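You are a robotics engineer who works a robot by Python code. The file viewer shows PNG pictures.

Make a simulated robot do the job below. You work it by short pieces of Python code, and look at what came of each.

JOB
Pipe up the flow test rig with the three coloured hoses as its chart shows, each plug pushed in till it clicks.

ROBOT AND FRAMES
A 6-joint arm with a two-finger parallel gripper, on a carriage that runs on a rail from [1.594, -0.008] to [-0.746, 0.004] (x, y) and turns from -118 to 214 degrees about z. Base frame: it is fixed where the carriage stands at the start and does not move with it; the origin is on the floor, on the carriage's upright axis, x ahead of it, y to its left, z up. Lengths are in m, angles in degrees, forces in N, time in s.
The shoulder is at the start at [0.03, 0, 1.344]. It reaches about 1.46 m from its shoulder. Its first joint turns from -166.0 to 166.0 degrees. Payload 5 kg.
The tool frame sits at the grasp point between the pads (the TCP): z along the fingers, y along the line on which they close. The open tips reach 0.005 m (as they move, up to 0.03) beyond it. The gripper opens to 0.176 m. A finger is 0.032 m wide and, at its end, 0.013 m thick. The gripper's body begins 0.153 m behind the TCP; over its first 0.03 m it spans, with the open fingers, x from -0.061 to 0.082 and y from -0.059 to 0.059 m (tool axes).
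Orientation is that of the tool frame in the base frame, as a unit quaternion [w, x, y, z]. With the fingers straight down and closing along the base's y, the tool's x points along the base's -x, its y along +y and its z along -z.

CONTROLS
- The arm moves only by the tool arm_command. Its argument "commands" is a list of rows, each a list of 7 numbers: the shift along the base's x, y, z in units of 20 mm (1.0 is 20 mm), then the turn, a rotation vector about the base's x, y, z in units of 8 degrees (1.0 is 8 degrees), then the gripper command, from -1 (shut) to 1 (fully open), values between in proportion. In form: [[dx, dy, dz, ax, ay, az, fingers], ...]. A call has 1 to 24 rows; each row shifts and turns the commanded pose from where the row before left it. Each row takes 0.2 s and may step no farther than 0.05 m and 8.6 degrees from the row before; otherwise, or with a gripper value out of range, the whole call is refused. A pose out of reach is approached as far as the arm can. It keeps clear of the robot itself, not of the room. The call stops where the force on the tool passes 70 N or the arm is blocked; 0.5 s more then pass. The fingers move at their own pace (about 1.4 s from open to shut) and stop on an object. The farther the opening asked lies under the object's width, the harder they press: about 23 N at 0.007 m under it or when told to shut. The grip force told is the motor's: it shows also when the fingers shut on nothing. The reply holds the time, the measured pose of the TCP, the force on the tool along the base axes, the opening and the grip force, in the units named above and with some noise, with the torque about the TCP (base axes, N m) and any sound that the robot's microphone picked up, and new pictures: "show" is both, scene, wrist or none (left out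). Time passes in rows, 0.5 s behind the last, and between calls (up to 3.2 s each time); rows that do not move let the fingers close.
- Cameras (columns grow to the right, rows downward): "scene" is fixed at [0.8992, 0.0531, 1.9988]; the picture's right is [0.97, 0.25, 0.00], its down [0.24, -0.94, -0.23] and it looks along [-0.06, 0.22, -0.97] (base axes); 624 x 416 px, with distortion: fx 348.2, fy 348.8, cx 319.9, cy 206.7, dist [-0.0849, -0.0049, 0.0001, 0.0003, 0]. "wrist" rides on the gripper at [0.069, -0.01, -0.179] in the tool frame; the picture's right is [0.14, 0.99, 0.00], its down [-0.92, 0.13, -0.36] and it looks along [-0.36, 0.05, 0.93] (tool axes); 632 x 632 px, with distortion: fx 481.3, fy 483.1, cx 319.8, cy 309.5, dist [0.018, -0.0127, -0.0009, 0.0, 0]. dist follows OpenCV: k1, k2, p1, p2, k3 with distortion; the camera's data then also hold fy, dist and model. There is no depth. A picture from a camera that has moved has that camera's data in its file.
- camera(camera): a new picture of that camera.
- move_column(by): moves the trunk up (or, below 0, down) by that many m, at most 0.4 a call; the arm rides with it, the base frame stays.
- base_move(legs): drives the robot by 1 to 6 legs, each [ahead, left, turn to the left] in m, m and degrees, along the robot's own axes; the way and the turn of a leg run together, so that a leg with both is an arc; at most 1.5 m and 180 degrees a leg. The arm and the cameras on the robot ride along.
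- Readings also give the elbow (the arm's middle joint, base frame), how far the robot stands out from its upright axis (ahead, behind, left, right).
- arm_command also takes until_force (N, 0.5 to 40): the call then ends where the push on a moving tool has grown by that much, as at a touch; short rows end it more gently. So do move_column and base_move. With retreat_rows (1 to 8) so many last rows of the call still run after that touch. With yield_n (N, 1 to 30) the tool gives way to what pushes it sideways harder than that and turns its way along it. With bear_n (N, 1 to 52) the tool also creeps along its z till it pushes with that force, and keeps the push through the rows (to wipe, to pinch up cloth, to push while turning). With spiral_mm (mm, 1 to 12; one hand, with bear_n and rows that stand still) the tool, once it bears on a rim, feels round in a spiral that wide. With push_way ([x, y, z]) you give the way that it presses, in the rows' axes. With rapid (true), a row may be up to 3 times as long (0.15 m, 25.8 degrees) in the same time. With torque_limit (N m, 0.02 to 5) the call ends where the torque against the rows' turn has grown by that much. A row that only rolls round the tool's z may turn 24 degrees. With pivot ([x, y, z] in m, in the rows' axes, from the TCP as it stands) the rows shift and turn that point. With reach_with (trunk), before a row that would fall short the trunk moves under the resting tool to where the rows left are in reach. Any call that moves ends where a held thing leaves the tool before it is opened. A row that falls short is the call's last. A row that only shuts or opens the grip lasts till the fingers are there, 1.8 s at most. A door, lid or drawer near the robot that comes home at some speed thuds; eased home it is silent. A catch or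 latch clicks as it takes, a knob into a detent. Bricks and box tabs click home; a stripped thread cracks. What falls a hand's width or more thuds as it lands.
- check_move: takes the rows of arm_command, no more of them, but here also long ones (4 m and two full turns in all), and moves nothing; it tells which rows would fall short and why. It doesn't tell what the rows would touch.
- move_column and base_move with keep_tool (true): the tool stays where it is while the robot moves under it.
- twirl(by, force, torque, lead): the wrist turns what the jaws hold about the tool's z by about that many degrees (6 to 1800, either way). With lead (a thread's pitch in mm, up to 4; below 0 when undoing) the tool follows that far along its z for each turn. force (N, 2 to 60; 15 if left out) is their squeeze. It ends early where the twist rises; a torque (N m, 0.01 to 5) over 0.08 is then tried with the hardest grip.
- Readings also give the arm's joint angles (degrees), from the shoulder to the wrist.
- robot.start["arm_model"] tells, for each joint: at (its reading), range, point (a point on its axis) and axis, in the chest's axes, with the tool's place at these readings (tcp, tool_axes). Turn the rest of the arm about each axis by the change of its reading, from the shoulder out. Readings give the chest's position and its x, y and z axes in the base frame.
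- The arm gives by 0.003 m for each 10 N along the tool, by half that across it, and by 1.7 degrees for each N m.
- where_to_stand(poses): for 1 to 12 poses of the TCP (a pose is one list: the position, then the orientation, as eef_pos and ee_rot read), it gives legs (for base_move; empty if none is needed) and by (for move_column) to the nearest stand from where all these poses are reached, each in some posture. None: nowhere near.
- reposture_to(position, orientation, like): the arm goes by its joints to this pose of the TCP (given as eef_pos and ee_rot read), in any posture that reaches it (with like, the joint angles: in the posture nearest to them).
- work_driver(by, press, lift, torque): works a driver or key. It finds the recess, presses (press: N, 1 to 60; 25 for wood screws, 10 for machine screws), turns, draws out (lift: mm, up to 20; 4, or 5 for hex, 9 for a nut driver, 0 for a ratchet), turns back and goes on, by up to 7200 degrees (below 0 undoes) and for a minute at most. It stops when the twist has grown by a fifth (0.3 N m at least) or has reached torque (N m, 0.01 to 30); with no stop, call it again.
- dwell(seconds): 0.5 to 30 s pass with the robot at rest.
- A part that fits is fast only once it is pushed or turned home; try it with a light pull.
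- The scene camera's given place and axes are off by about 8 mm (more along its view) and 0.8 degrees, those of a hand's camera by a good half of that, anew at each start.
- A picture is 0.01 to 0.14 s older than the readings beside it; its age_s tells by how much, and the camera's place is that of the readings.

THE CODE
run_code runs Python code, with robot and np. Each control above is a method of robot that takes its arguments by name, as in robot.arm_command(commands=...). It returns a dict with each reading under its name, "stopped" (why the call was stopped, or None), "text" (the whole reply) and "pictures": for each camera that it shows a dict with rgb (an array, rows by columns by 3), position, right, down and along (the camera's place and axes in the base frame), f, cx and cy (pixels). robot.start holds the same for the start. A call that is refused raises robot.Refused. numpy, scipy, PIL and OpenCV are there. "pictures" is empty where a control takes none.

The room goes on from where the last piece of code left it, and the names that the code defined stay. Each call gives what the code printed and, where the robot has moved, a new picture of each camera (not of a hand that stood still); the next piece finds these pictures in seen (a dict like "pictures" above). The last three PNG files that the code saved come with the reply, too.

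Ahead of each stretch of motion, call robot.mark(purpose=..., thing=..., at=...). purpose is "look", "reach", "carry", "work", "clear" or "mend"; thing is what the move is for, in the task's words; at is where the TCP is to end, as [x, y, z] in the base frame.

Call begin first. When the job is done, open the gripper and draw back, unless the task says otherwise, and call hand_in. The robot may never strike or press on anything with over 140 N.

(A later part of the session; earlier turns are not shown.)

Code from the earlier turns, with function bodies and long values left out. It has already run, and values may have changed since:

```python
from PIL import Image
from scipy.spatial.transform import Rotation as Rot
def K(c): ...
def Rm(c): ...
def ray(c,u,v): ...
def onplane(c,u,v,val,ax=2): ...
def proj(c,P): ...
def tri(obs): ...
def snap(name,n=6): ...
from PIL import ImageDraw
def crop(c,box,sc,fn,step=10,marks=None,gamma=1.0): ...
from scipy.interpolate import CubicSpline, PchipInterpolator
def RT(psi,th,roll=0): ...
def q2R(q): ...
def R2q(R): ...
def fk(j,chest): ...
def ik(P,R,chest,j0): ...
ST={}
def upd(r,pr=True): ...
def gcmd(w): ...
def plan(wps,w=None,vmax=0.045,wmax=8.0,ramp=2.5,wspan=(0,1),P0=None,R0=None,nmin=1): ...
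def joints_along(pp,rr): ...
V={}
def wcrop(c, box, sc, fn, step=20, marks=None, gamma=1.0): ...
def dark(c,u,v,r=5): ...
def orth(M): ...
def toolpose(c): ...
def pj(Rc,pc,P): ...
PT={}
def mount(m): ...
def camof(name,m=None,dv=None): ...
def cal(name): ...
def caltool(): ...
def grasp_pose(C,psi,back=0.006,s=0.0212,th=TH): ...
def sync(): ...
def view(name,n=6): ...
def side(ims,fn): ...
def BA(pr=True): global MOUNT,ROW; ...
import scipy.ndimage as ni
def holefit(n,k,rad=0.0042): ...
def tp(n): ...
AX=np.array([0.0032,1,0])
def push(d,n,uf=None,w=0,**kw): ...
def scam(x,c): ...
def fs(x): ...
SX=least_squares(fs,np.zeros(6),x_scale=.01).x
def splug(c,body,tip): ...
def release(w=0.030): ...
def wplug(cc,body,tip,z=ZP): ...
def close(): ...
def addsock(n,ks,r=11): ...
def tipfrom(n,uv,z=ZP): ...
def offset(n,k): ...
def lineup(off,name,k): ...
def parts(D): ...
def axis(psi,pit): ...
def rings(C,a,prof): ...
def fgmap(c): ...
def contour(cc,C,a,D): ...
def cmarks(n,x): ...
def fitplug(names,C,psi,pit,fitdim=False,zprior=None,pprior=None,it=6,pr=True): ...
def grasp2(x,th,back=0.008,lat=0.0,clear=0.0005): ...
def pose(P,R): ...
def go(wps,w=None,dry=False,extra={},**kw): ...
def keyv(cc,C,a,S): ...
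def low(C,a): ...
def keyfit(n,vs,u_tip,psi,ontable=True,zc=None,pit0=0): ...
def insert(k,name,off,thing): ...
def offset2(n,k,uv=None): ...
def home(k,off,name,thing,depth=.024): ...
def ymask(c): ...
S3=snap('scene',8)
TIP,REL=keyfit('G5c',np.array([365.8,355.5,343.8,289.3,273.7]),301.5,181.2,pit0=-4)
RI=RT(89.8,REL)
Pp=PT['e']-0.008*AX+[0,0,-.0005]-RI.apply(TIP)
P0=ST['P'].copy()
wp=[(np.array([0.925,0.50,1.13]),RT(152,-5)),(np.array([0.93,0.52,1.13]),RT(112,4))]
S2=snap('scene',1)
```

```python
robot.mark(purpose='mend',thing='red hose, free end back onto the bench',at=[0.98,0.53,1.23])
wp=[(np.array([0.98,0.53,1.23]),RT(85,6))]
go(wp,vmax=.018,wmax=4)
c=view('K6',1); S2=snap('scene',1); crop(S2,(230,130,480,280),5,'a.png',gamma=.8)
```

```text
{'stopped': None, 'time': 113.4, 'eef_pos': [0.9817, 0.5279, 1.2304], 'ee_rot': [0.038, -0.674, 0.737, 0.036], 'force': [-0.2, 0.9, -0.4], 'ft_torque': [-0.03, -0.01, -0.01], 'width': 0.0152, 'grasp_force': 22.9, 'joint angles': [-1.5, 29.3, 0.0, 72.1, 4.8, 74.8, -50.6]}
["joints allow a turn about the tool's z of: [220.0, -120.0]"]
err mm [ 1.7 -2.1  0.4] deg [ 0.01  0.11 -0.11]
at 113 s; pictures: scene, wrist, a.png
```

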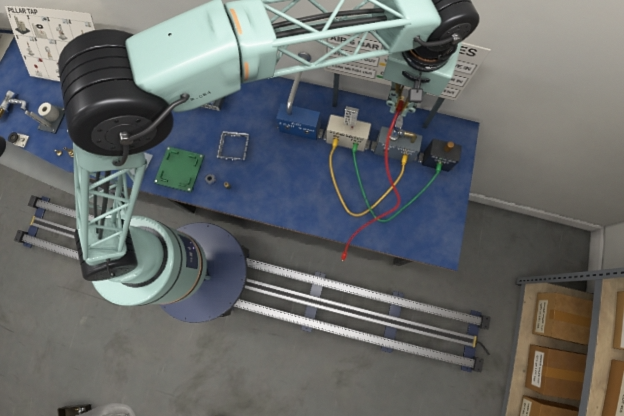

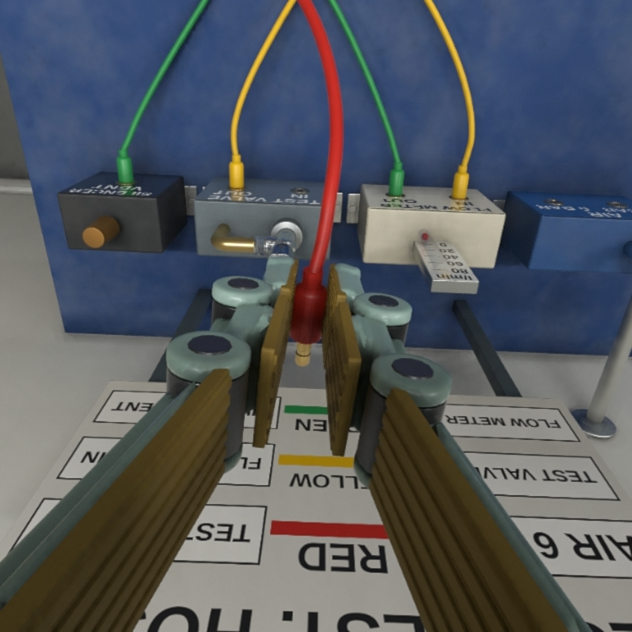

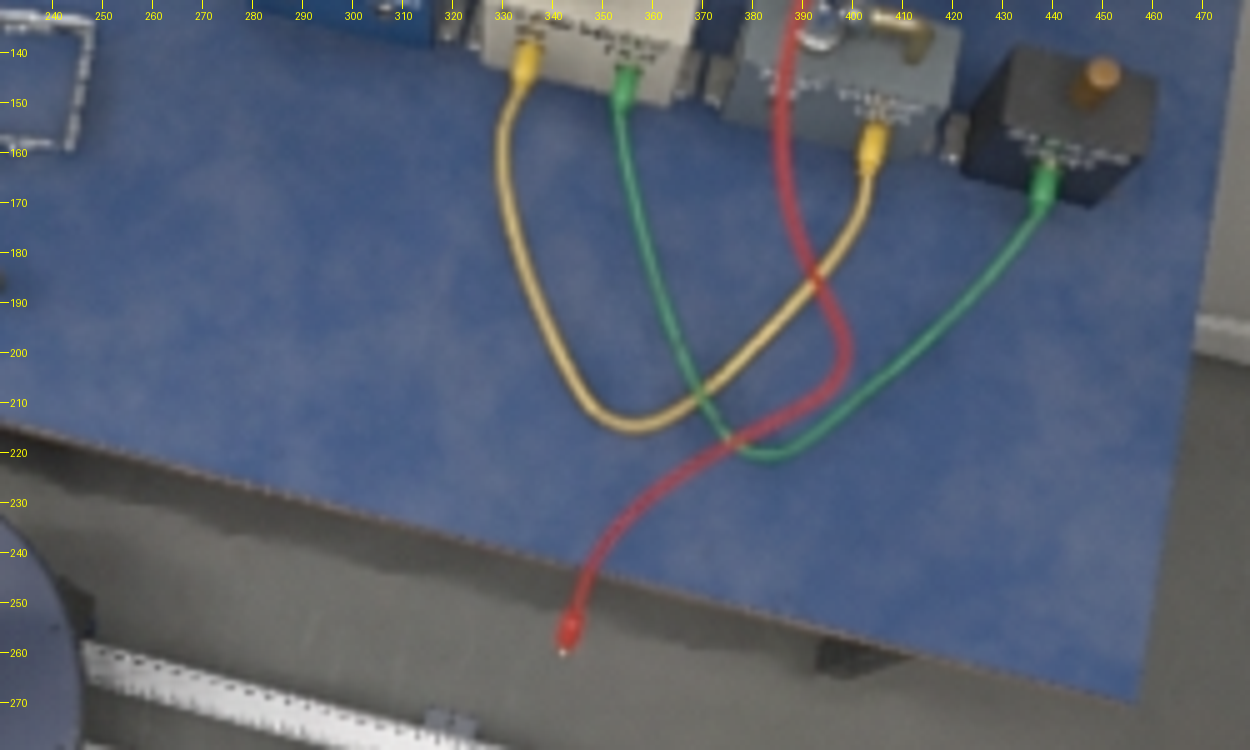

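```python
c=view('K6',2); SK6=snap('scene',4)
# rest centre line of the red hose from K1
pts=[(521,428),(520,400),(517,360),(512,320),(506,270),(501,220),(500,170),(506,130),(521,101),(547,90),(573,98),(588,130),(592,175),(588,225),(579,275),(570,320),(565,360),(566,395),(570,422)]
a=V['K1']['rgb'].astype(float); red=np.clip(a[...,0]-np.maximum(a[...,1],a[...,2])-20,0,None)
ref=[]
pts=np.array(pts,float)
for i,p in enumerate(pts):
    t=pts[min(i+1,len(pts)-1)]-pts[max(i-1,0)]; n=np.array([-t[1],t[0]])/np.linalg.norm(t); ts=np.arange(-8,8.1,.5); q=p+np.outer(ts,n)
    w=ni.map_coordinates(red,[q[:,1],q[:,0]],order=1); ref.append(p+n*np.average(ts,weights=w+1e-9))
CL=np.array([onplane(cal('K1'),*p,0.826) for p in ref]); print(np.round(CL[:,:2],3).tolist()); print('len',np.linalg.norm(np.diff(CL,axis=0),axis=1).sum())
wcrop(V['K1'],(470,70,620,490),3,'b.png',marks=ref)
crop(SK6,(320,170,420,275),10,'a.png',step=5,gamma=.8)
print(proj(scam(SX,SK6),[[.945,.228,.823],[.8,.228,.823]]), onplane(scam(SX,SK6),340,241.3,.823), onplane(scam(SX,SK6),400,256,.823))
```

```text
[[0.648, 0.288], [0.674, 0.286], [0.711, 0.286], [0.746, 0.29], [0.789, 0.294], [0.829, 0.296], [0.866, 0.296], [0.894, 0.29], [0.913, 0.278], [0.919, 0.258], [0.91, 0.239], [0.886, 0.228], [0.853, 0.224], [0.815, 0.228], [0.777, 0.236], [0.74, 0.244], [0.705, 0.249], [0.673, 0.247], [0.648, 0.242]]
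len 0.5786149760480079
[[346.30746004 242.9002201 ]
 [304.41551948 232.61090935]] [0.92327342 0.22823479 0.823     ] [1.12919563 0.22794947 0.823     ]
at 113 s; pictures: b.png, a.png
```

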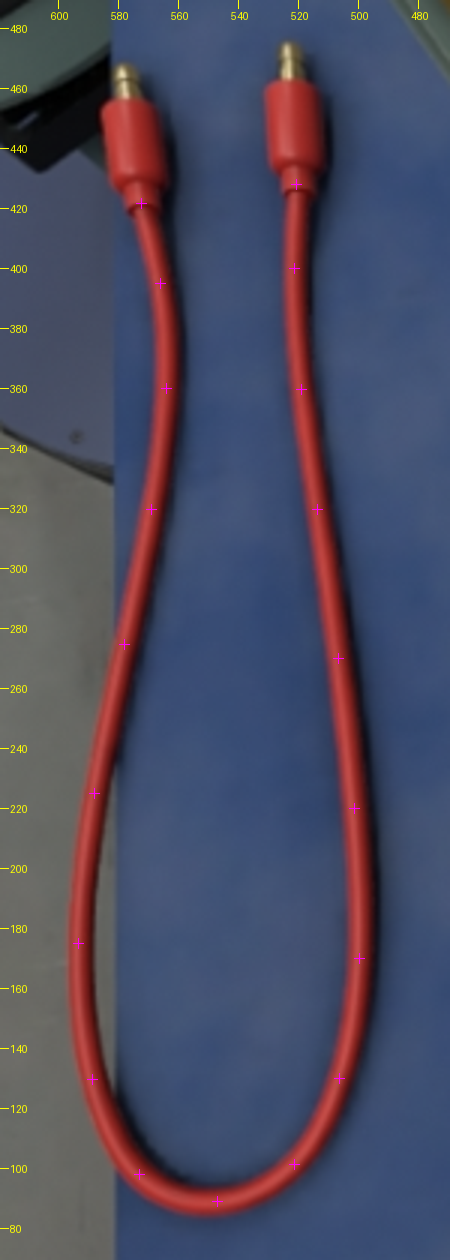

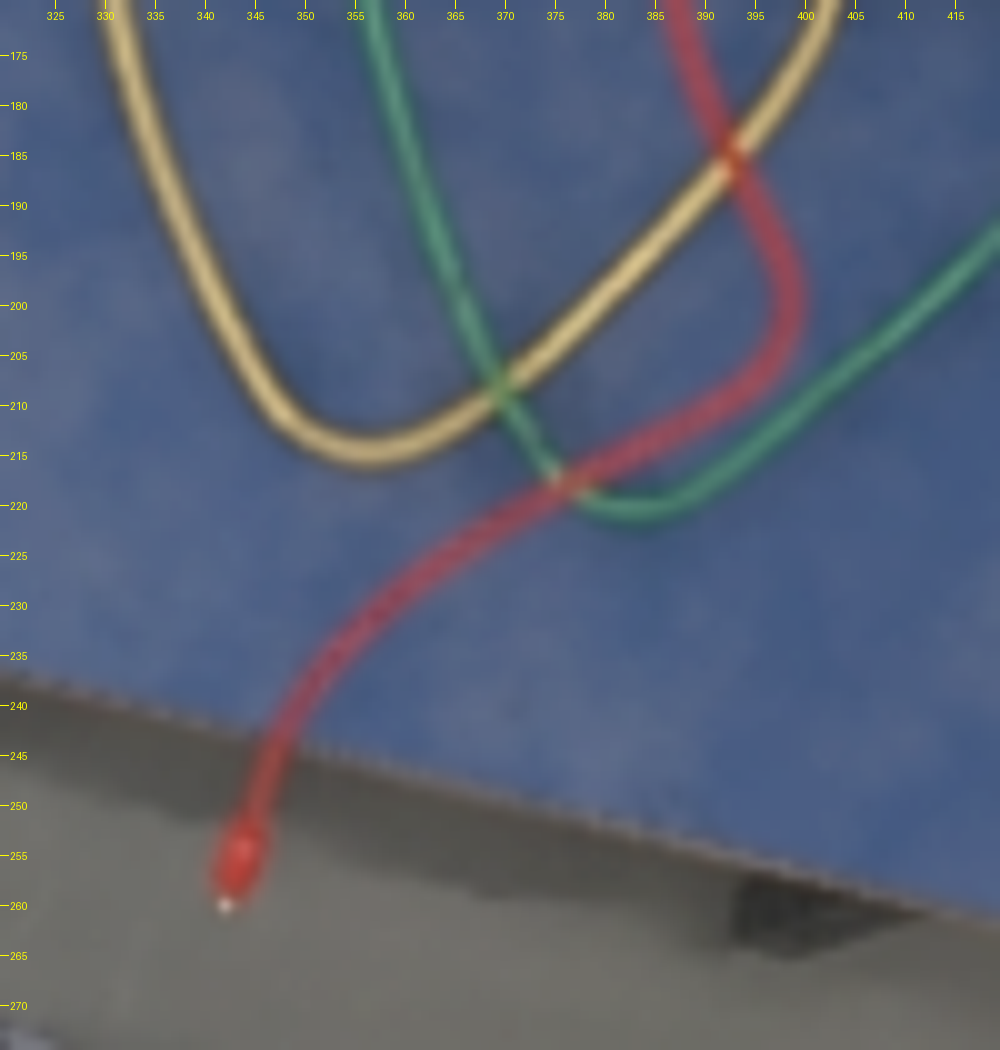

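```python
import time
cs=CubicSpline(np.r_[0,np.cumsum(np.linalg.norm(np.diff(CL,axis=0),axis=1))],CL); u=np.linspace(0.004,cs.x[-1]-.003,2000); dense=cs(u)
sl=np.r_[0,np.cumsum(np.linalg.norm(np.diff(dense,axis=0),axis=1))]; NS=20
nodes=np.array([np.interp(np.linspace(0,sl[-1],NS+1),sl,dense[:,k]) for k in range(3)]).T
def frame(t):
    t=t/np.linalg.norm(t); y=np.cross([0,0,1],t); y/=np.linalg.norm(y); return np.array([t,y,np.cross(t,y)]).T
LS=np.r_[np.linalg.norm(np.diff(nodes,axis=0),axis=1),0.05]
F0=[frame(-axis(181.2,0))]+[frame(nodes[i+1]-nodes[i]) for i in range(NS)]+[frame(axis(188,0))]
Q0=np.array([F0[i].T@F0[i+1] for i in range(NS+1)])
# contact / mass samples
SI=np.r_[np.repeat(np.arange(NS),3),[NS]*4]; SS=np.r_[np.concatenate([LS[i]*np.array([1,3,5])/6 for i in range(NS)]),[.004,.011,.032,.048]]
SR=np.r_[np.full(3*NS,.0033),[.0043,.0073,.0073,.0033]]
MASK=(SI[:,None]>=np.arange(NS+1)[None,:])
def skew(v):
    S=np.zeros(v.shape[:-1]+(3,3));S[...,0,1]=-v[...,2];S[...,0,2]=v[...,1];S[...,1,0]=v[...,2];S[...,1,2]=-v[...,0];S[...,2,0]=-v[...,1];S[...,2,1]=v[...,0];return S
def rodfk(th,p0,R0):
    E=Q0@Rot.from_rotvec(th).as_matrix(); Rs=np.empty((NS+1,3,3)); R=R0
    for i in range(NS+1): R=R@E[i]; Rs[i]=R
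    ps=p0+np.r_[np.zeros((1,3)),np.cumsum(Rs[:,:,0]*LS[:,None],0)]
    return Rs,ps,ps[SI]+Rs[SI,:,0]*SS[:,None]
def sdf(X):
    rr=.006; a=(0.228+rr)-X[:,1]; b=X[:,2]-(0.823-rr); b2=(0.79+rr)-X[:,2]; bb=np.maximum(b,b2); sg=np.where(b>b2,1,-1)
    qa=np.maximum(a,0);qb=np.maximum(bb,0);L=np.hypot(qa,qb)+1e-12; ins=(a<0)&(bb<0)
    d=np.where(ins,np.maximum(a,bb),L)-rr
    n=np.zeros_like(X); n[:,1]=np.where(ins,-(a>bb).astype(float),-qa/L); n[:,2]=sg*np.where(ins,(a<=bb).astype(float),qb/L)
    return d-SR,n
def rodstep(th,p0,R0,Xp,Np,par):
    Lg,gj,wp_,mu=par; kb=Lg**3/LS[0]; Kd=np.tile([gj*kb,kb,kb],NS+1); m=np.r_[np.repeat(LS[:NS]/3,3),np.array([0,.45,.45,.1])*wp_]
    kc=400.; eps=4e-4; N=Np.copy(); visc=0.02
    def en(th,N,full=False):
        Rs,ps,X=rodfk(th,p0,R0); d,n=sdf(X); pen=np.minimum(d,0); D=X-Xp; Dt=D-n*(D*n).sum(1)[:,None]; s=np.sqrt((Dt**2).sum(1)+eps**2)
        E=.5*(Kd*th.ravel()**2).sum()+m@X[:,2]+.5*kc*(pen**2).sum()+mu*N@s+.5*visc*(m*(D**2).sum(1)).sum()/.01
        if not full: return E
        g=np.zeros_like(X); g[:,2]=m; g+=kc*pen[:,None]*n+(mu*N/s)[:,None]*Dt+visc/.01*m[:,None]*D
        nn=n[:,:,None]*n[:,None,:]; C=(kc*(d<1e-4))[:,None,None]*nn+(mu*N/s)[:,None,None]*(np.eye(3)-nn)+(visc/.01*m+2*m)[:,None,None]*np.eye(3)
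        a=np.linalg.norm(th,axis=1)[:,None,None]+1e-9; S=skew(th); Jr=np.eye(3)-(1-np.cos(a))/a**2*S+(a-np.sin(a))/a**3*S@S
        J=-(skew(X[:,None,:]-ps[None,:NS+1,:])@(Rs@Jr)[None])*MASK[:,:,None,None]; J=J.transpose(0,2,1,3).reshape(len(X),3,-1)
        Jf=J.reshape(-1,J.shape[2])
        return E,Kd*th.ravel()+Jf.T@g.ravel(),np.diag(Kd)+Jf.T@(C@J).reshape(Jf.shape),X,-kc*pen
    for it in range(24):
        E,g,H,X,Nn=en(th,N,True)
        if it in (6,12): N=.5*N+.5*np.minimum(Nn,1.); E,g,H,X,Nn=en(th,N,True)
        dx=-np.linalg.solve(H,g).reshape(-1,3); t=1.
        while t>.004 and en(th+t*dx,N)>E: t*=.4
        th=th+t*dx
        if it>12 and np.abs(dx).max()<2e-4: break
    Rs,ps,X=rodfk(th,p0,R0); Nn=-kc*np.minimum(sdf(X)[0],0)
    return th,X,.5*N+.5*np.minimum(Nn,1.)
AT=np.array([-np.cos(np.radians(REL)),0,np.sin(np.radians(REL))])
def root(P,R):
    a=R.apply(AT); y=R.apply([0,1,0]); t=-a; y=y*np.sign(np.cross(t,y)[2]); return P+R.apply(TIP)-a*.053,np.array([t,y,np.cross(t,y)]).T
def simulate(state,P0,R0,wps,par,ds=.008):
    th,X,N=state; _,pp,rr=plan(wps,vmax=ds,wmax=2.5,ramp=1,P0=P0,R0=R0); tr=[]
    for P,R in zip(pp[1:],rr[1:]):
        th,X,N=rodstep(th,*root(P,R),X,N,par); tr.append(X[-3].copy())
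    return (th,X,N),np.array(tr)
Pg,Rg=tp('G5c')
HIST=[[(Pg+[0.003,.045,.05],RT(183,0)),(np.array([0.66,0.40,0.97]),RT(185,-6)),(np.array([0.71,0.46,1.02]),RT(184,-8))],
      [(np.array([0.79,0.468,1.07]),RT(184,-10)),(np.array([0.93,0.47,1.09]),RT(180,-10))],
      [(np.array([0.925,0.50,1.13]),RT(152,-5)),(np.array([0.93,0.52,1.13]),RT(112,4))],
      [(np.array([0.98,0.53,1.23]),RT(85,6))]]
OBS=[[(297,143),(305,147),(313,153),(322,165),(332,180),(340,195),(341.5,203),(338,210),(330,213),(315,214),(295,214),(280,216),(270,220),(262,224),(256.5,227.5),(250,232)],
[(373,149),(385,154),(397,163),(410,170),(421,175),(425.5,183),(423,191),(415,200),(402,211),(390,223),(380,236),(376,246),(372.2,256),(370,262)],
[(372,132),(373,150),(378,168),(385,182),(395,193),(402,201),(404,207),(400,214),(388,221),(372,232),(358,243),(349,252),(346,259),(343.5,264),(341.5,268)],
[(388,132),(386,150),(387,170),(392,185),(398,196),(398.5,203),(394,209),(384,214),(372,220),(361,227),(352,236),(347,245),(345,251),(343.5,255),(342,260)]]
SC=scam(SX,SK6)
def replay(par):
    th=np.zeros((NS+1,3)); th[0,1]=.12; X=rodfk(th,*root(Pg,Rg))[2]; st=(th,X,np.full(len(X),.01)); st=rodstep(th,*root(Pg,Rg),X,st[2],par)
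    P,R=Pg,Rg; out=[]
    for wps in HIST:
        st,_=simulate(st,P,R,wps,par); P,R=wps[-1]; out.append(st)
    return out
def draw(items,fn,box=(220,100,480,290),sc=3):
    ims=[]
    for Xs,ob in items:
        im=crop(S3,box,sc,None,step=20); d=ImageDraw.Draw(im); f=lambda q:[((a-box[0]+.5)*sc,(b-box[1]+.5)*sc) for a,b in q]
        if ob is not None: d.line(f(ob),fill=(255,255,255),width=3)
        for X,col in zip(Xs,[(255,0,255),(0,255,255),(255,160,0),(0,255,0),(255,60,60),(0,0,0)]): d.line(f(proj(SC,X)),fill=col,width=2)
        ims.append(im)
    W_,H_=ims[0].size; im=Image.new('RGB',(2*W_,H_*((len(ims)+1)//2)))
    for i,q in enumerate(ims): im.paste(q,(i%2*W_,i//2*H_))
    im.save(fn)
t0=time.time(); res=[replay(p) for p in [(.2,.7,.15,.5),(.28,.7,.15,.5)]]; print(time.time()-t0)
draw([([r_[i][1] for r_ in res],OBS[i]) for i in range(4)],'a.png')
for r_ in res: print([np.round(s_[1][-3],3) for s_ in r_])
```

```text
7.353269577026367
[array([0.714, 0.339, 0.836]), array([0.935, 0.425, 0.847]), array([0.89 , 0.443, 0.853]), array([0.931, 0.477, 0.867])]
[array([0.77 , 0.427, 0.855]), array([0.99 , 0.434, 0.93 ]), array([0.908, 0.469, 0.941]), array([0.937, 0.498, 1.036])]
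at 113 s; pictures: a.png
```

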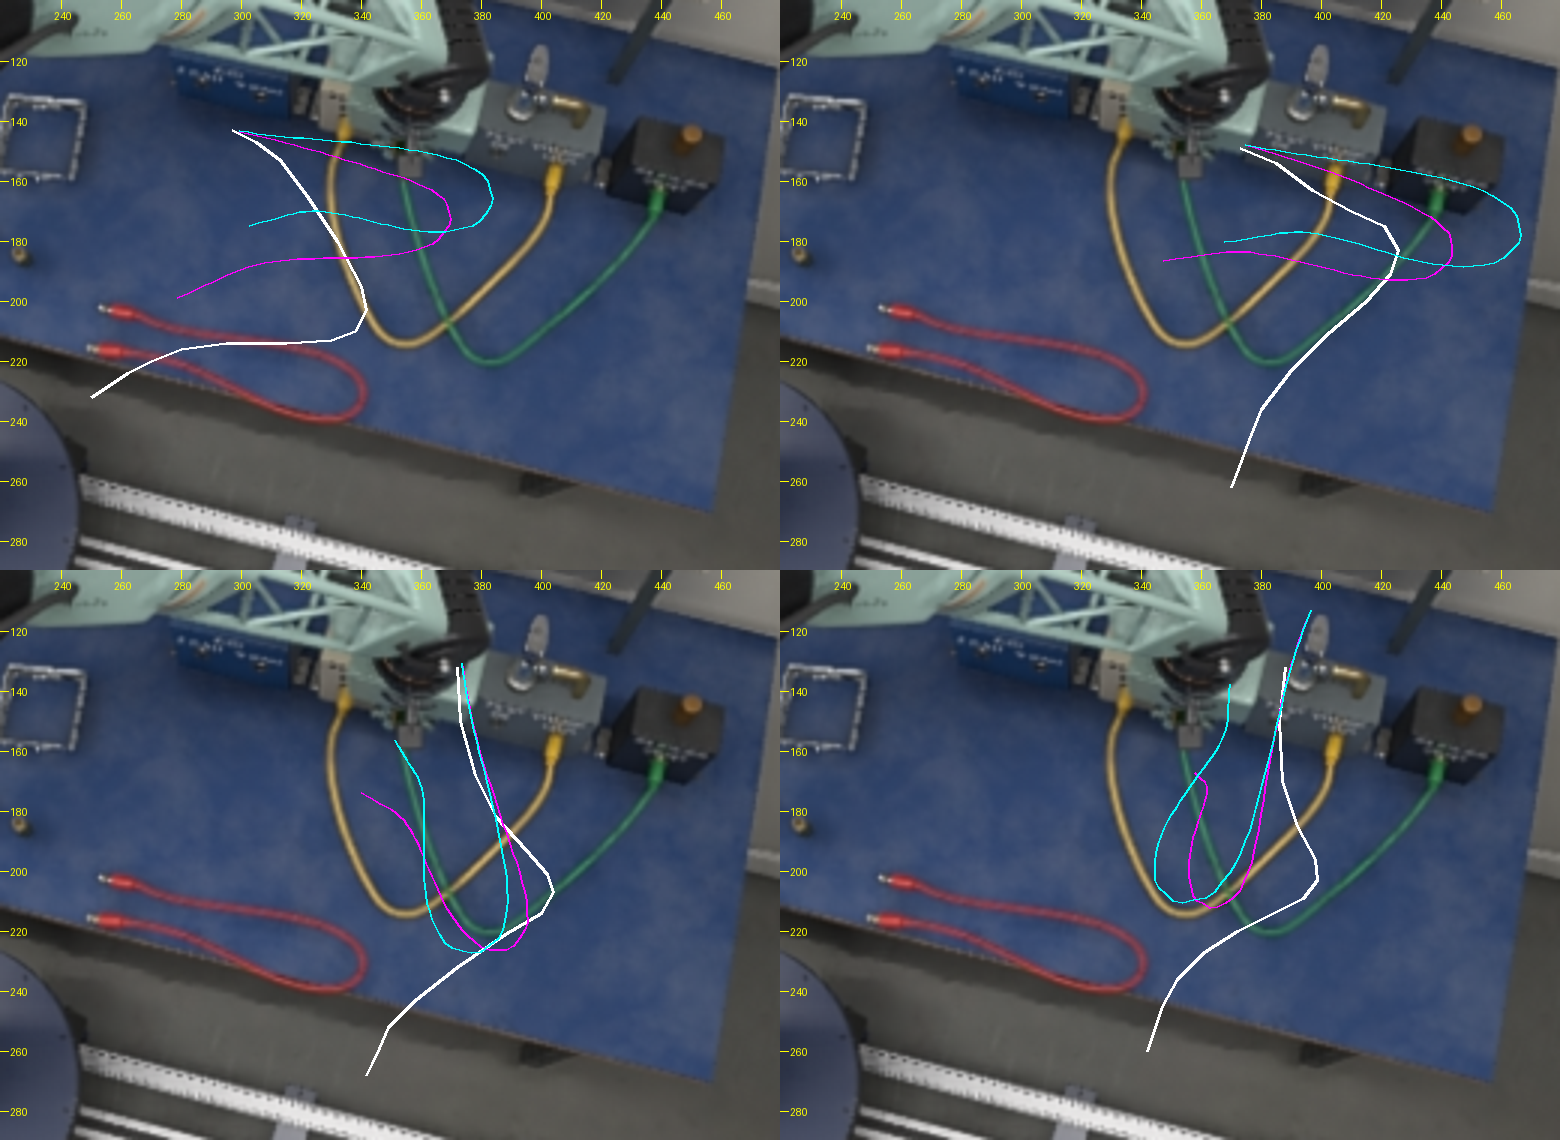

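```python
import os,itertools
Q0full=Q0.copy(); RV=Rot.from_matrix(Q0full).as_rotvec()
def setalpha(al):
    global Q0
    Q0=Rot.from_rotvec(al*RV).as_matrix()
def replay(par,al):
    setalpha(al)
    th=(1-al)*RV.copy(); th[0,1]+=.12; X=rodfk(th,*root(Pg,Rg))[2]; st=rodstep(th,*root(Pg,Rg),X,np.full(len(X),.01),par)
    P,R=Pg,Rg; out=[]
    for wps in HIST:
        st,_=simulate(st,P,R,wps,par); P,R=wps[-1]; out.append(st)
    return out
def score(out):
    e=[]
    for st,ob in zip(out,OBS):
        q=proj(SC,st[1]); ob=np.array(ob); d=np.linalg.norm(ob[:,None]-q[None],axis=2).min(1)
        e.append(np.sqrt((np.sum(d**2)+4*np.sum((q[-1]-ob[-1])**2))/(len(d)+4)))
    return np.round(e,1)
print(os.cpu_count())
RES={}; t0=time.time()
for al,Lg in itertools.product((.3,.5,.7),(.13,.18,.24)):
    p=(Lg,.7,.15,.7); o=replay(p,al); RES[(al,)+p]=o; print(al,p,score(o),round(time.time()-t0))
best=sorted(RES,key=lambda k:score(RES[k]).sum())[:3]; print(best)
draw([([RES[k][i][1] for k in best],OBS[i]) for i in range(4)],'a.png')
```

```text
2
0.3 (0.13, 0.7, 0.15, 0.7) [38.4 43.4 26.4 16.5] 6
0.3 (0.18, 0.7, 0.15, 0.7) [32.4 28.7 10.8  8.1] 10
0.3 (0.24, 0.7, 0.15, 0.7) [47.5 10.8 14.4  7.6] 14
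0.5 (0.13, 0.7, 0.15, 0.7) [ 8.7 63.8 53.  52.5] 18
0.5 (0.18, 0.7, 0.15, 0.7) [30.1 28.7  8.1  4.8] 22
0.5 (0.24, 0.7, 0.15, 0.7) [38.9 10.5  7.1 10.4] 27
0.7 (0.13, 0.7, 0.15, 0.7) [ 8.3 62.  51.8 50.4] 31
0.7 (0.18, 0.7, 0.15, 0.7) [ 8.7 43.6 39.7 36. ] 34
0.7 (0.24, 0.7, 0.15, 0.7) [30.4 20.2 23.2 19.3] 38
[(0.5, 0.24, 0.7, 0.15, 0.7), (0.5, 0.18, 0.7, 0.15, 0.7), (0.3, 0.18, 0.7, 0.15, 0.7)]
at 113 s; pictures: a.png
```

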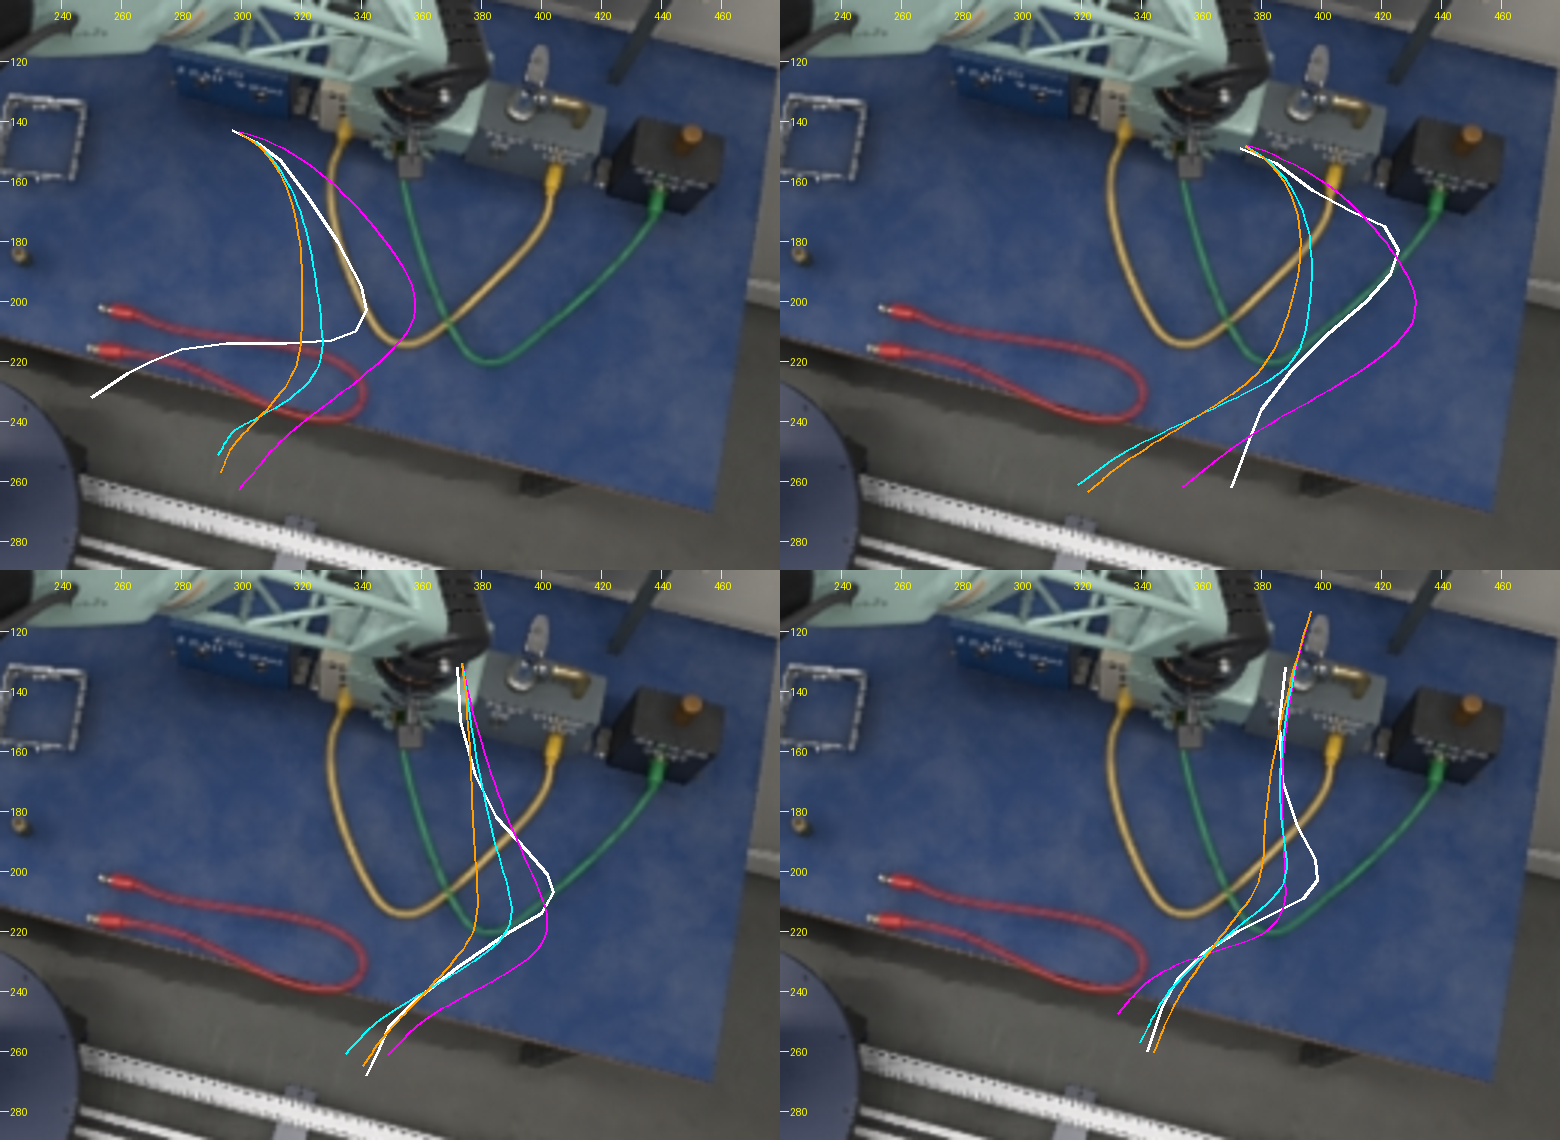

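```python
def rodstatic(th,p0,R0,par,pins,iters=60,table=True):
    Lg,gj,wp_,mu=par; kb=Lg**3/LS[0]; Kd=np.tile([gj*kb,kb,kb],NS+1); m=np.r_[np.repeat(LS[:NS]/3,3),np.array([0,.45,.45,.1])*wp_]; kc=200. if table else 0.
    def en(th,full=False):
        Rs,ps,X=rodfk(th,p0,R0); d,n=sdf(X); pen=np.minimum(d,0)
        E=.5*(Kd*th.ravel()**2).sum()+m@X[:,2]+.5*kc*(pen**2).sum()+sum(.5*(X[i]-T)@Km@(X[i]-T) for i,T,Km in pins)
        if not full: return E
        g=np.zeros_like(X); g[:,2]=m; g+=kc*pen[:,None]*n
        C=(kc*(d<1e-4))[:,None,None]*n[:,:,None]*n[:,None,:]+(2*m)[:,None,None]*np.eye(3)
        for i,T,Km in pins: g[i]+=Km@(X[i]-T); C[i]+=Km
        a=np.linalg.norm(th,axis=1)[:,None,None]+1e-9; S=skew(th); Jr=np.eye(3)-(1-np.cos(a))/a**2*S+(a-np.sin(a))/a**3*S@S
        J=-(skew(X[:,None,:]-ps[None,:NS+1,:])@(Rs@Jr)[None])*MASK[:,:,None,None]; J=J.transpose(0,2,1,3).reshape(len(X),3,-1); Jf=J.reshape(-1,J.shape[2])
        return E,Kd*th.ravel()+Jf.T@g.ravel(),np.diag(Kd)+Jf.T@(C@J).reshape(Jf.shape)
    for it in range(iters):
        E,g,H=en(th,True); dx=-np.linalg.solve(H,g).reshape(-1,3); t=1.
        while t>.002 and en(th+t*dx)>E: t*=.4
        th=th+t*dx
        if np.abs(dx).max()<1e-4: break
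    X=rodfk(th,p0,R0)[2]; d,n=sdf(X); F=(-kc*np.minimum(d,0))[:,None]*n
    return th,X,[-Km@(X[i]-T) for i,T,Km in pins],F
EDGE=[((264.5,222.5),58),((374.5,250),60),((353,246.5),52),((347,244),56)]   # crossing pixel, sample index
def pinfit(par,al):
    setalpha(al); out=[]
    for k in range(4):
        P,R=HIST[k][-1]; T=onplane(SC,*EDGE[k][0],.828); th=np.zeros((NS+1,3))
        for kk in (1,10,60): th,X,F,Fc=rodstatic(th,*root(P,R),par,[(EDGE[k][1],T,np.eye(3)*kk)],iters=40)
        out.append((th,X,F[0],Fc))
    return out
RES={}; t0=time.time()
for al,Lg,gj,wp_ in itertools.product((.8,1.),(.12,.15,.19,.25),(.3,1.),(.1,.3)):
    o=pinfit((Lg,gj,wp_,0),al); RES[(al,Lg,gj,wp_)]=o
print(time.time()-t0)
best=sorted(RES,key=lambda k:score(RES[k]).sum())[:6]
for k in best: print(k,score(RES[k]),[np.round(o[2]+o[3][45:].sum(0),2).tolist() for o in RES[k]])
draw([([RES[k][i][1] for k in best[:3]],OBS[i]) for i in range(4)],'a.png')
```

```text
14.860785484313965
(1.0, 0.19, 1.0, 0.1) [2.8 3.5 2.7 3.2] [[-0.28, -0.26, 0.07], [0.0, -0.18, 0.01], [0.06, -0.29, -0.11], [0.0, -0.39, -0.41]]
(1.0, 0.19, 1.0, 0.3) [2.9 3.6 3.5 3.9] [[-0.28, -0.26, 0.29], [0.0, -0.18, 0.21], [0.06, -0.31, 0.11], [-0.0, -0.42, -0.24]]
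(0.8, 0.19, 1.0, 0.1) [3.2 4.3 4.  2.8] [[-0.22, -0.17, 0.13], [-0.0, -0.08, 0.1], [0.06, -0.16, 0.05], [0.02, -0.26, -0.19]]
(0.8, 0.19, 0.3, 0.1) [3.4 4.5 4.3 3.1] [[-0.23, -0.19, 0.14], [0.0, -0.11, 0.1], [0.06, -0.19, 0.05], [0.02, -0.26, -0.2]]
(0.8, 0.19, 1.0, 0.3) [3.1 4.5 4.9 3.3] [[-0.22, -0.17, 0.36], [-0.01, -0.09, 0.31], [0.05, -0.19, 0.26], [0.02, -0.29, -0.02]]
(0.8, 0.19, 0.3, 0.3) [3.4 4.6 5.7 3.8] [[-0.23, -0.19, 0.37], [0.0, -0.12, 0.31], [0.05, -0.23, 0.25], [0.02, -0.28, -0.02]]
at 113 s; pictures: a.png
```

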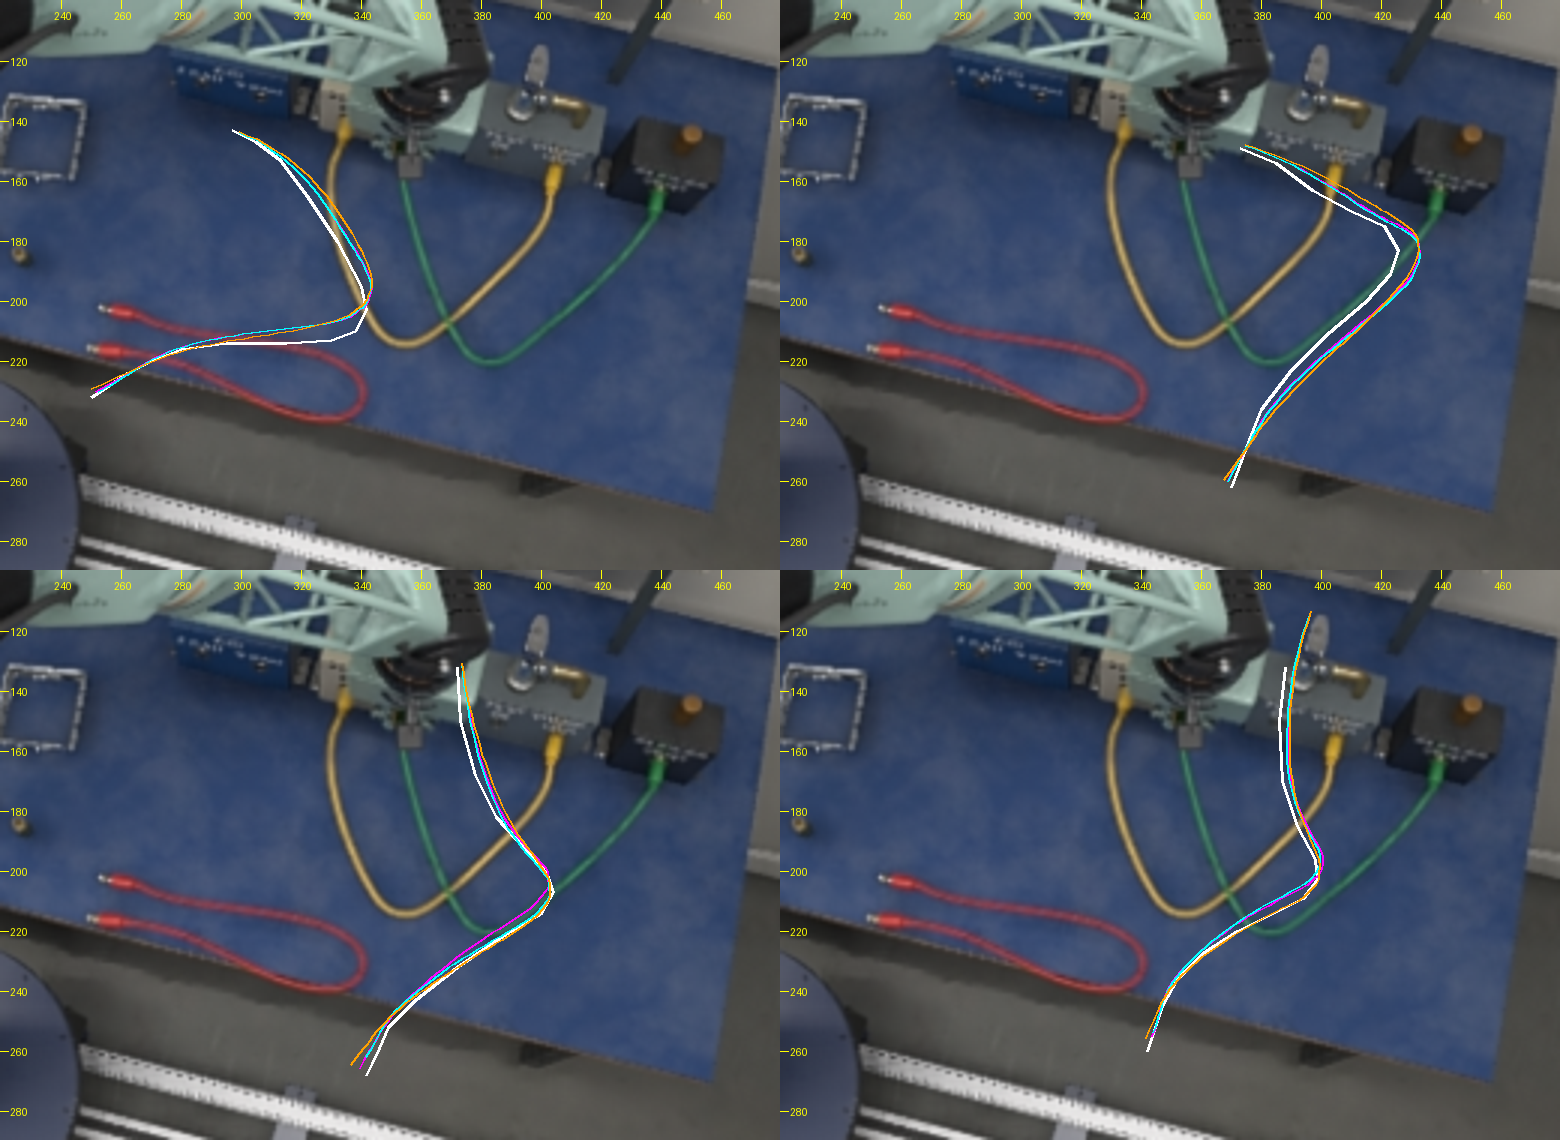

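```python
RES={}
for al,Lg,gj,wp_ in itertools.product((1.,),(.17,.19,.21),(.7,1.5),(.4,.7,1.1)):
    o=pinfit((Lg,gj,wp_,0),al); RES[(al,Lg,gj,wp_)]=o
for k in sorted(RES,key=lambda k:score(RES[k]).sum()): print(k,score(RES[k]),[np.round(o[2]+o[3][45:].sum(0),2).tolist() for o in RES[k]],'plug z',[round(o[1][-3:-1,2].mean(),3) for o in RES[k]])
R2={}
for Lg,wp_,mu in itertools.product((.17,.2),(.4,.8),(.3,.7)):
    p=(Lg,1.,wp_,mu); o=replay(p,1.); R2[p]=o; print(p,score(o),[np.round(s_[1][-3],2).tolist() for s_ in o])
```

```text
(1.0, 0.17, 1.5, 0.4) [2.7 2.2 4.5 4.4] [[-0.2, -0.18, 0.45], [0.0, -0.11, 0.4], [0.04, -0.23, 0.35], [-0.0, -0.34, 0.04]] plug z [np.float64(0.806), np.float64(0.813), np.float64(0.74), np.float64(0.777)]
(1.0, 0.19, 1.5, 0.4) [2.8 3.5 4.  3.8] [[-0.28, -0.25, 0.4], [-0.0, -0.18, 0.31], [0.05, -0.32, 0.21], [-0.0, -0.44, -0.15]] plug z [np.float64(0.809), np.float64(0.813), np.float64(0.743), np.float64(0.781)]
(1.0, 0.19, 0.7, 0.4) [3.  3.7 4.4 4.6] [[-0.28, -0.27, 0.41], [0.0, -0.2, 0.32], [0.05, -0.33, 0.2], [-0.0, -0.42, -0.15]] plug z [np.float64(0.809), np.float64(0.813), np.float64(0.742), np.float64(0.78)]
(1.0, 0.21, 1.5, 0.4) [2.5 5.4 4.3 3.8] [[-0.4, -0.33, 0.3], [-0.01, -0.26, 0.2], [0.07, -0.43, 0.03], [-0.0, -0.55, -0.39]] plug z [np.float64(0.809), np.float64(0.815), np.float64(0.746), np.float64(0.785)]
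(1.0, 0.19, 1.5, 0.7) [2.9 3.7 5.4 4.1] [[-0.29, -0.25, 0.72], [-0.01, -0.19, 0.62], [0.05, -0.35, 0.5], [-0.01, -0.49, 0.08]] plug z [np.float64(0.8), np.float64(0.808), np.float64(0.734), np.float64(0.776)]
(1.0, 0.17, 0.7, 0.4) [2.8 2.  5.  6.5] [[-0.2, -0.19, 0.45], [0.01, -0.12, 0.4], [0.04, -0.22, 0.35], [-0.0, -0.33, 0.04]] plug z [np.float64(0.807), np.float64(0.813), np.float64(0.74), np.float64(0.776)]
(1.0, 0.21, 0.7, 0.4) [2.6 5.7 5.2 3.9] [[-0.4, -0.35, 0.31], [-0.01, -0.29, 0.21], [0.07, -0.47, 0.01], [-0.0, -0.56, -0.39]] plug z [np.float64(0.809), np.float64(0.815), np.float64(0.745), np.float64(0.784)]
(1.0, 0.21, 1.5, 0.7) [2.8 5.5 5.5 4.1] [[-0.4, -0.33, 0.62], [-0.02, -0.28, 0.5], [0.06, -0.46, 0.32], [-0.01, -0.59, -0.13]] plug z [np.float64(0.803), np.float64(0.809), np.float64(0.738), np.float64(0.781)]
(1.0, 0.21, 1.5, 1.1) [3.7 3.6 6.4 4.3] [[-0.41, -0.35, 1.04], [-0.04, -0.25, 0.55], [0.06, -0.52, 0.67], [-0.02, -0.69, 0.13]] plug z [np.float64(0.793), np.float64(0.774), np.float64(0.729), np.float64(0.774)]
(1.0, 0.17, 1.5, 0.7) [3.4 2.1 8.  5. ] [[-0.2, -0.18, 0.78], [0.0, -0.12, 0.72], [0.04, -0.39, -1.83], [-0.01, -0.38, 0.3]] plug z [np.float64(0.797), np.float64(0.808), np.float64(0.7), np.float64(0.772)]
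(1.0, 0.17, 0.7, 0.7) [3.5 2.1 6.2 7. ] [[-0.21, -0.2, 0.79], [0.01, -0.13, 0.72], [0.04, -0.24, 0.65], [-0.01, -0.36, 0.3]] plug z [np.float64(0.797), np.float64(0.808), np.float64(0.73), np.float64(0.771)]
(1.0, 0.19, 0.7, 0.7) [3.  4.9 5.8 5.2] [[-0.29, -0.27, 0.73], [-0.02, -0.24, 0.51], [0.05, -0.37, 0.49], [-0.01, -0.47, 0.09]] plug z [np.float64(0.8), np.float64(0.774), np.float64(0.734), np.float64(0.775)]
(1.0, 0.21, 0.7, 0.7) [2.9 5.6 6.3 4.3] [[-0.4, -0.36, 0.63], [-0.01, -0.31, 0.51], [0.06, -0.51, 0.29], [-0.01, -0.59, -0.13]] plug z [np.float64(0.803), np.float64(0.809), np.float64(0.737), np.float64(0.781)]
(1.0, 0.17, 1.5, 1.1) [4.4 2.2 7.1 5.6] [[-0.2, -0.2, 1.22], [0.0, -0.14, 1.13], [0.04, -0.28, 1.03], [-0.02, -0.44, 0.62]] plug z [np.float64(0.786), np.float64(0.799), np.float64(0.723), np.float64(0.766)]
(1.0, 0.19, 1.5, 1.1) [3.7 4.3 6.8 4.8] [[-0.29, -0.26, 1.14], [-0.01, -0.21, 1.04], [0.05, -0.39, 0.88], [-0.02, -0.54, 0.41]] plug z [np.float64(0.79), np.float64(0.803), np.float64(0.726), np.float64(0.771)]
(1.0, 0.19, 0.7, 1.1) [3.7 4.5 7.2 5.9] [[-0.3, -0.28, 1.15], [-0.0, -0.23, 1.04], [0.05, -0.41, 0.86], [-0.02, -0.52, 0.42]] plug z [np.float64(0.79), np.float64(0.803), np.float64(0.726), np.float64(0.77)]
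(1.0, 0.17, 0.7, 1.1) [4.4 2.3 7.2 7.5] [[-0.2, -0.21, 1.22], [0.01, -0.15, 1.13], [0.04, -0.28, 1.03], [-0.02, -0.42, 0.62]] plug z [np.float64(0.786), np.float64(0.799), np.float64(0.723), np.float64(0.765)]
(1.0, 0.21, 0.7, 1.1) [3.7 5.8 7.2 4.7] [[-0.42, -0.37, 1.05], [-0.01, -0.33, 0.91], [0.06, -0.57, 0.64], [-0.02, -0.68, 0.13]] plug z [np.float64(0.793), np.float64(0.804), np.float64(0.729), np.float64(0.774)]
(0.17, 1.0, 0.4, 0.3) [14.7 46.5 46.5 42.9] [[0.67, 0.28, 0.83], [0.86, 0.37, 0.84], [0.85, 0.36, 0.84], [0.84, 0.36, 0.85]]
(0.17, 1.0, 0.4, 0.7) [ 9.2 48.2 44.4 41.5] [[0.64, 0.25, 0.83], [0.81, 0.33, 0.83], [0.82, 0.33, 0.84], [0.81, 0.34, 0.85]]
(0.17, 1.0, 0.8, 0.3) [ 9.5 48.1 44.8 41.9] [[0.64, 0.25, 0.83], [0.82, 0.34, 0.83], [0.83, 0.34, 0.84], [0.82, 0.34, 0.85]]
(0.17, 1.0, 0.8, 0.7) [ 9.  57.1 47.4 46.8] [[0.64, 0.25, 0.83], [0.73, 0.29, 0.83], [0.74, 0.29, 0.83], [0.74, 0.3, 0.85]]
(0.2, 1.0, 0.4, 0.3) [23.5 46.3 45.6 41.1] [[0.71, 0.32, 0.83], [0.92, 0.4, 0.84], [0.89, 0.4, 0.85], [0.88, 0.41, 0.86]]
(0.2, 1.0, 0.4, 0.7) [15.6 44.7 43.3 37.3] [[0.68, 0.28, 0.83], [0.89, 0.38, 0.84], [0.89, 0.37, 0.85], [0.88, 0.37, 0.86]]
(0.2, 1.0, 0.8, 0.3) [16.4 44.8 43.8 37.9] [[0.68, 0.29, 0.83], [0.88, 0.38, 0.84], [0.88, 0.37, 0.85], [0.87, 0.37, 0.86]]
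(0.2, 1.0, 0.8, 0.7) [33.5 31.1 12.6  6.5] [[0.77, 0.23, 0.59], [0.87, 0.2, 0.71], [0.91, 0.2, 0.72], [0.93, 0.22, 0.79]]
at 113 s; pictures: none, as the robot has not moved
```

```python
setalpha(1.)
ENS=[(.17,1.5,.4,.4),(.17,1.,.7,.7),(.19,1.5,.7,.4),(.19,1.,.5,.8),(.165,1.2,.3,.6)]
INIT={}
PK,RK=HIST[3][-1]
for p in ENS:
    th,X,F,Fc=pinfit(p,1.)[3]; N=np.linalg.norm(Fc,axis=1); N[EDGE[3][1]]+=np.linalg.norm(F); st=(th,X,N)
    for i in range(6): st=rodstep(st[0],*root(PK,RK),st[1],st[2],p)
    INIT[p]=st; print(p,np.round(st[1][-3],3),np.round(proj(SC,st[1][-1:]),0))
def trial(wps,ens=ENS,init=INIT,P0=None,R0=None):
    outs=[]
    for p in ens:
        st=init[p]; P,R=(PK,RK) if P0 is None else (P0,R0); o=[]; txt=''
        for w in wps:
            st,tr=simulate(st,P,R,[w],p); P,R=w; o.append(st); X=st[1]; d=X[-1]-X[-4]
            txt+=' %s h%d'%(np.round(X[-3],2).tolist(),np.degrees(np.arctan2(d[1],d[0]))%360)
        print(txt,'| min y',round(X[:,1].min(),3)); outs.append(o)
    return outs
A=[(np.array([.84,.545,1.27]),RT(85,6)),(np.array([.75,.55,1.32]),RT(85,6)),(np.array([.80,.51,1.14]),RT(85,8)),(np.array([.95,.495,.97]),RT(88,11)),(Pp,RI),(Pp+[0,.026,0],RI)]
o=trial(A)
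draw([([q[i][1] for q in o],None) for i in (1,2,3,5)],'a.png')
```

```text
(0.17, 1.5, 0.4, 0.4) [0.948 0.212 0.788] [[344. 254.]]
(0.17, 1.0, 0.7, 0.7) [0.948 0.215 0.781] [[344. 252.]]
(0.19, 1.5, 0.7, 0.4) [0.949 0.213 0.786] [[344. 253.]]
(0.19, 1.0, 0.5, 0.8) [0.948 0.215 0.793] [[344. 253.]]
(0.165, 1.2, 0.3, 0.6) [0.947 0.214 0.793] [[343. 253.]]
 [0.9, 0.23, 0.83] h291 [0.77, 0.31, 0.86] h291 [0.79, 0.31, 0.85] h212 [0.72, 0.28, 0.83] h188 [0.72, 0.29, 0.83] h187 [0.72, 0.29, 0.83] h191 | min y 0.245
 [0.94, 0.22, 0.81] h302 [0.86, 0.28, 0.85] h312 [0.85, 0.29, 0.84] h309 [0.87, 0.29, 0.83] h274 [0.87, 0.29, 0.83] h271 [0.87, 0.29, 0.83] h270 | min y 0.249
 [0.91, 0.23, 0.83] h294 [0.79, 0.32, 0.86] h298 [0.78, 0.32, 0.86] h322 [0.78, 0.32, 0.83] h181 [0.78, 0.32, 0.83] h179 [0.78, 0.32, 0.83] h183 | min y 0.252
 [0.93, 0.23, 0.83] h299 [0.78, 0.35, 0.86] h299 [0.78, 0.34, 0.86] h47 [0.81, 0.35, 0.83] h177 [0.81, 0.35, 0.83] h172 [0.81, 0.35, 0.83] h175 | min y 0.258
 [0.92, 0.23, 0.83] h296 [0.8, 0.3, 0.86] h300 [0.79, 0.31, 0.85] h315 [0.86, 0.24, 0.83] h277 [0.86, 0.24, 0.83] h272 [0.86, 0.24, 0.83] h270 | min y 0.203
at 113 s; pictures: a.png
```

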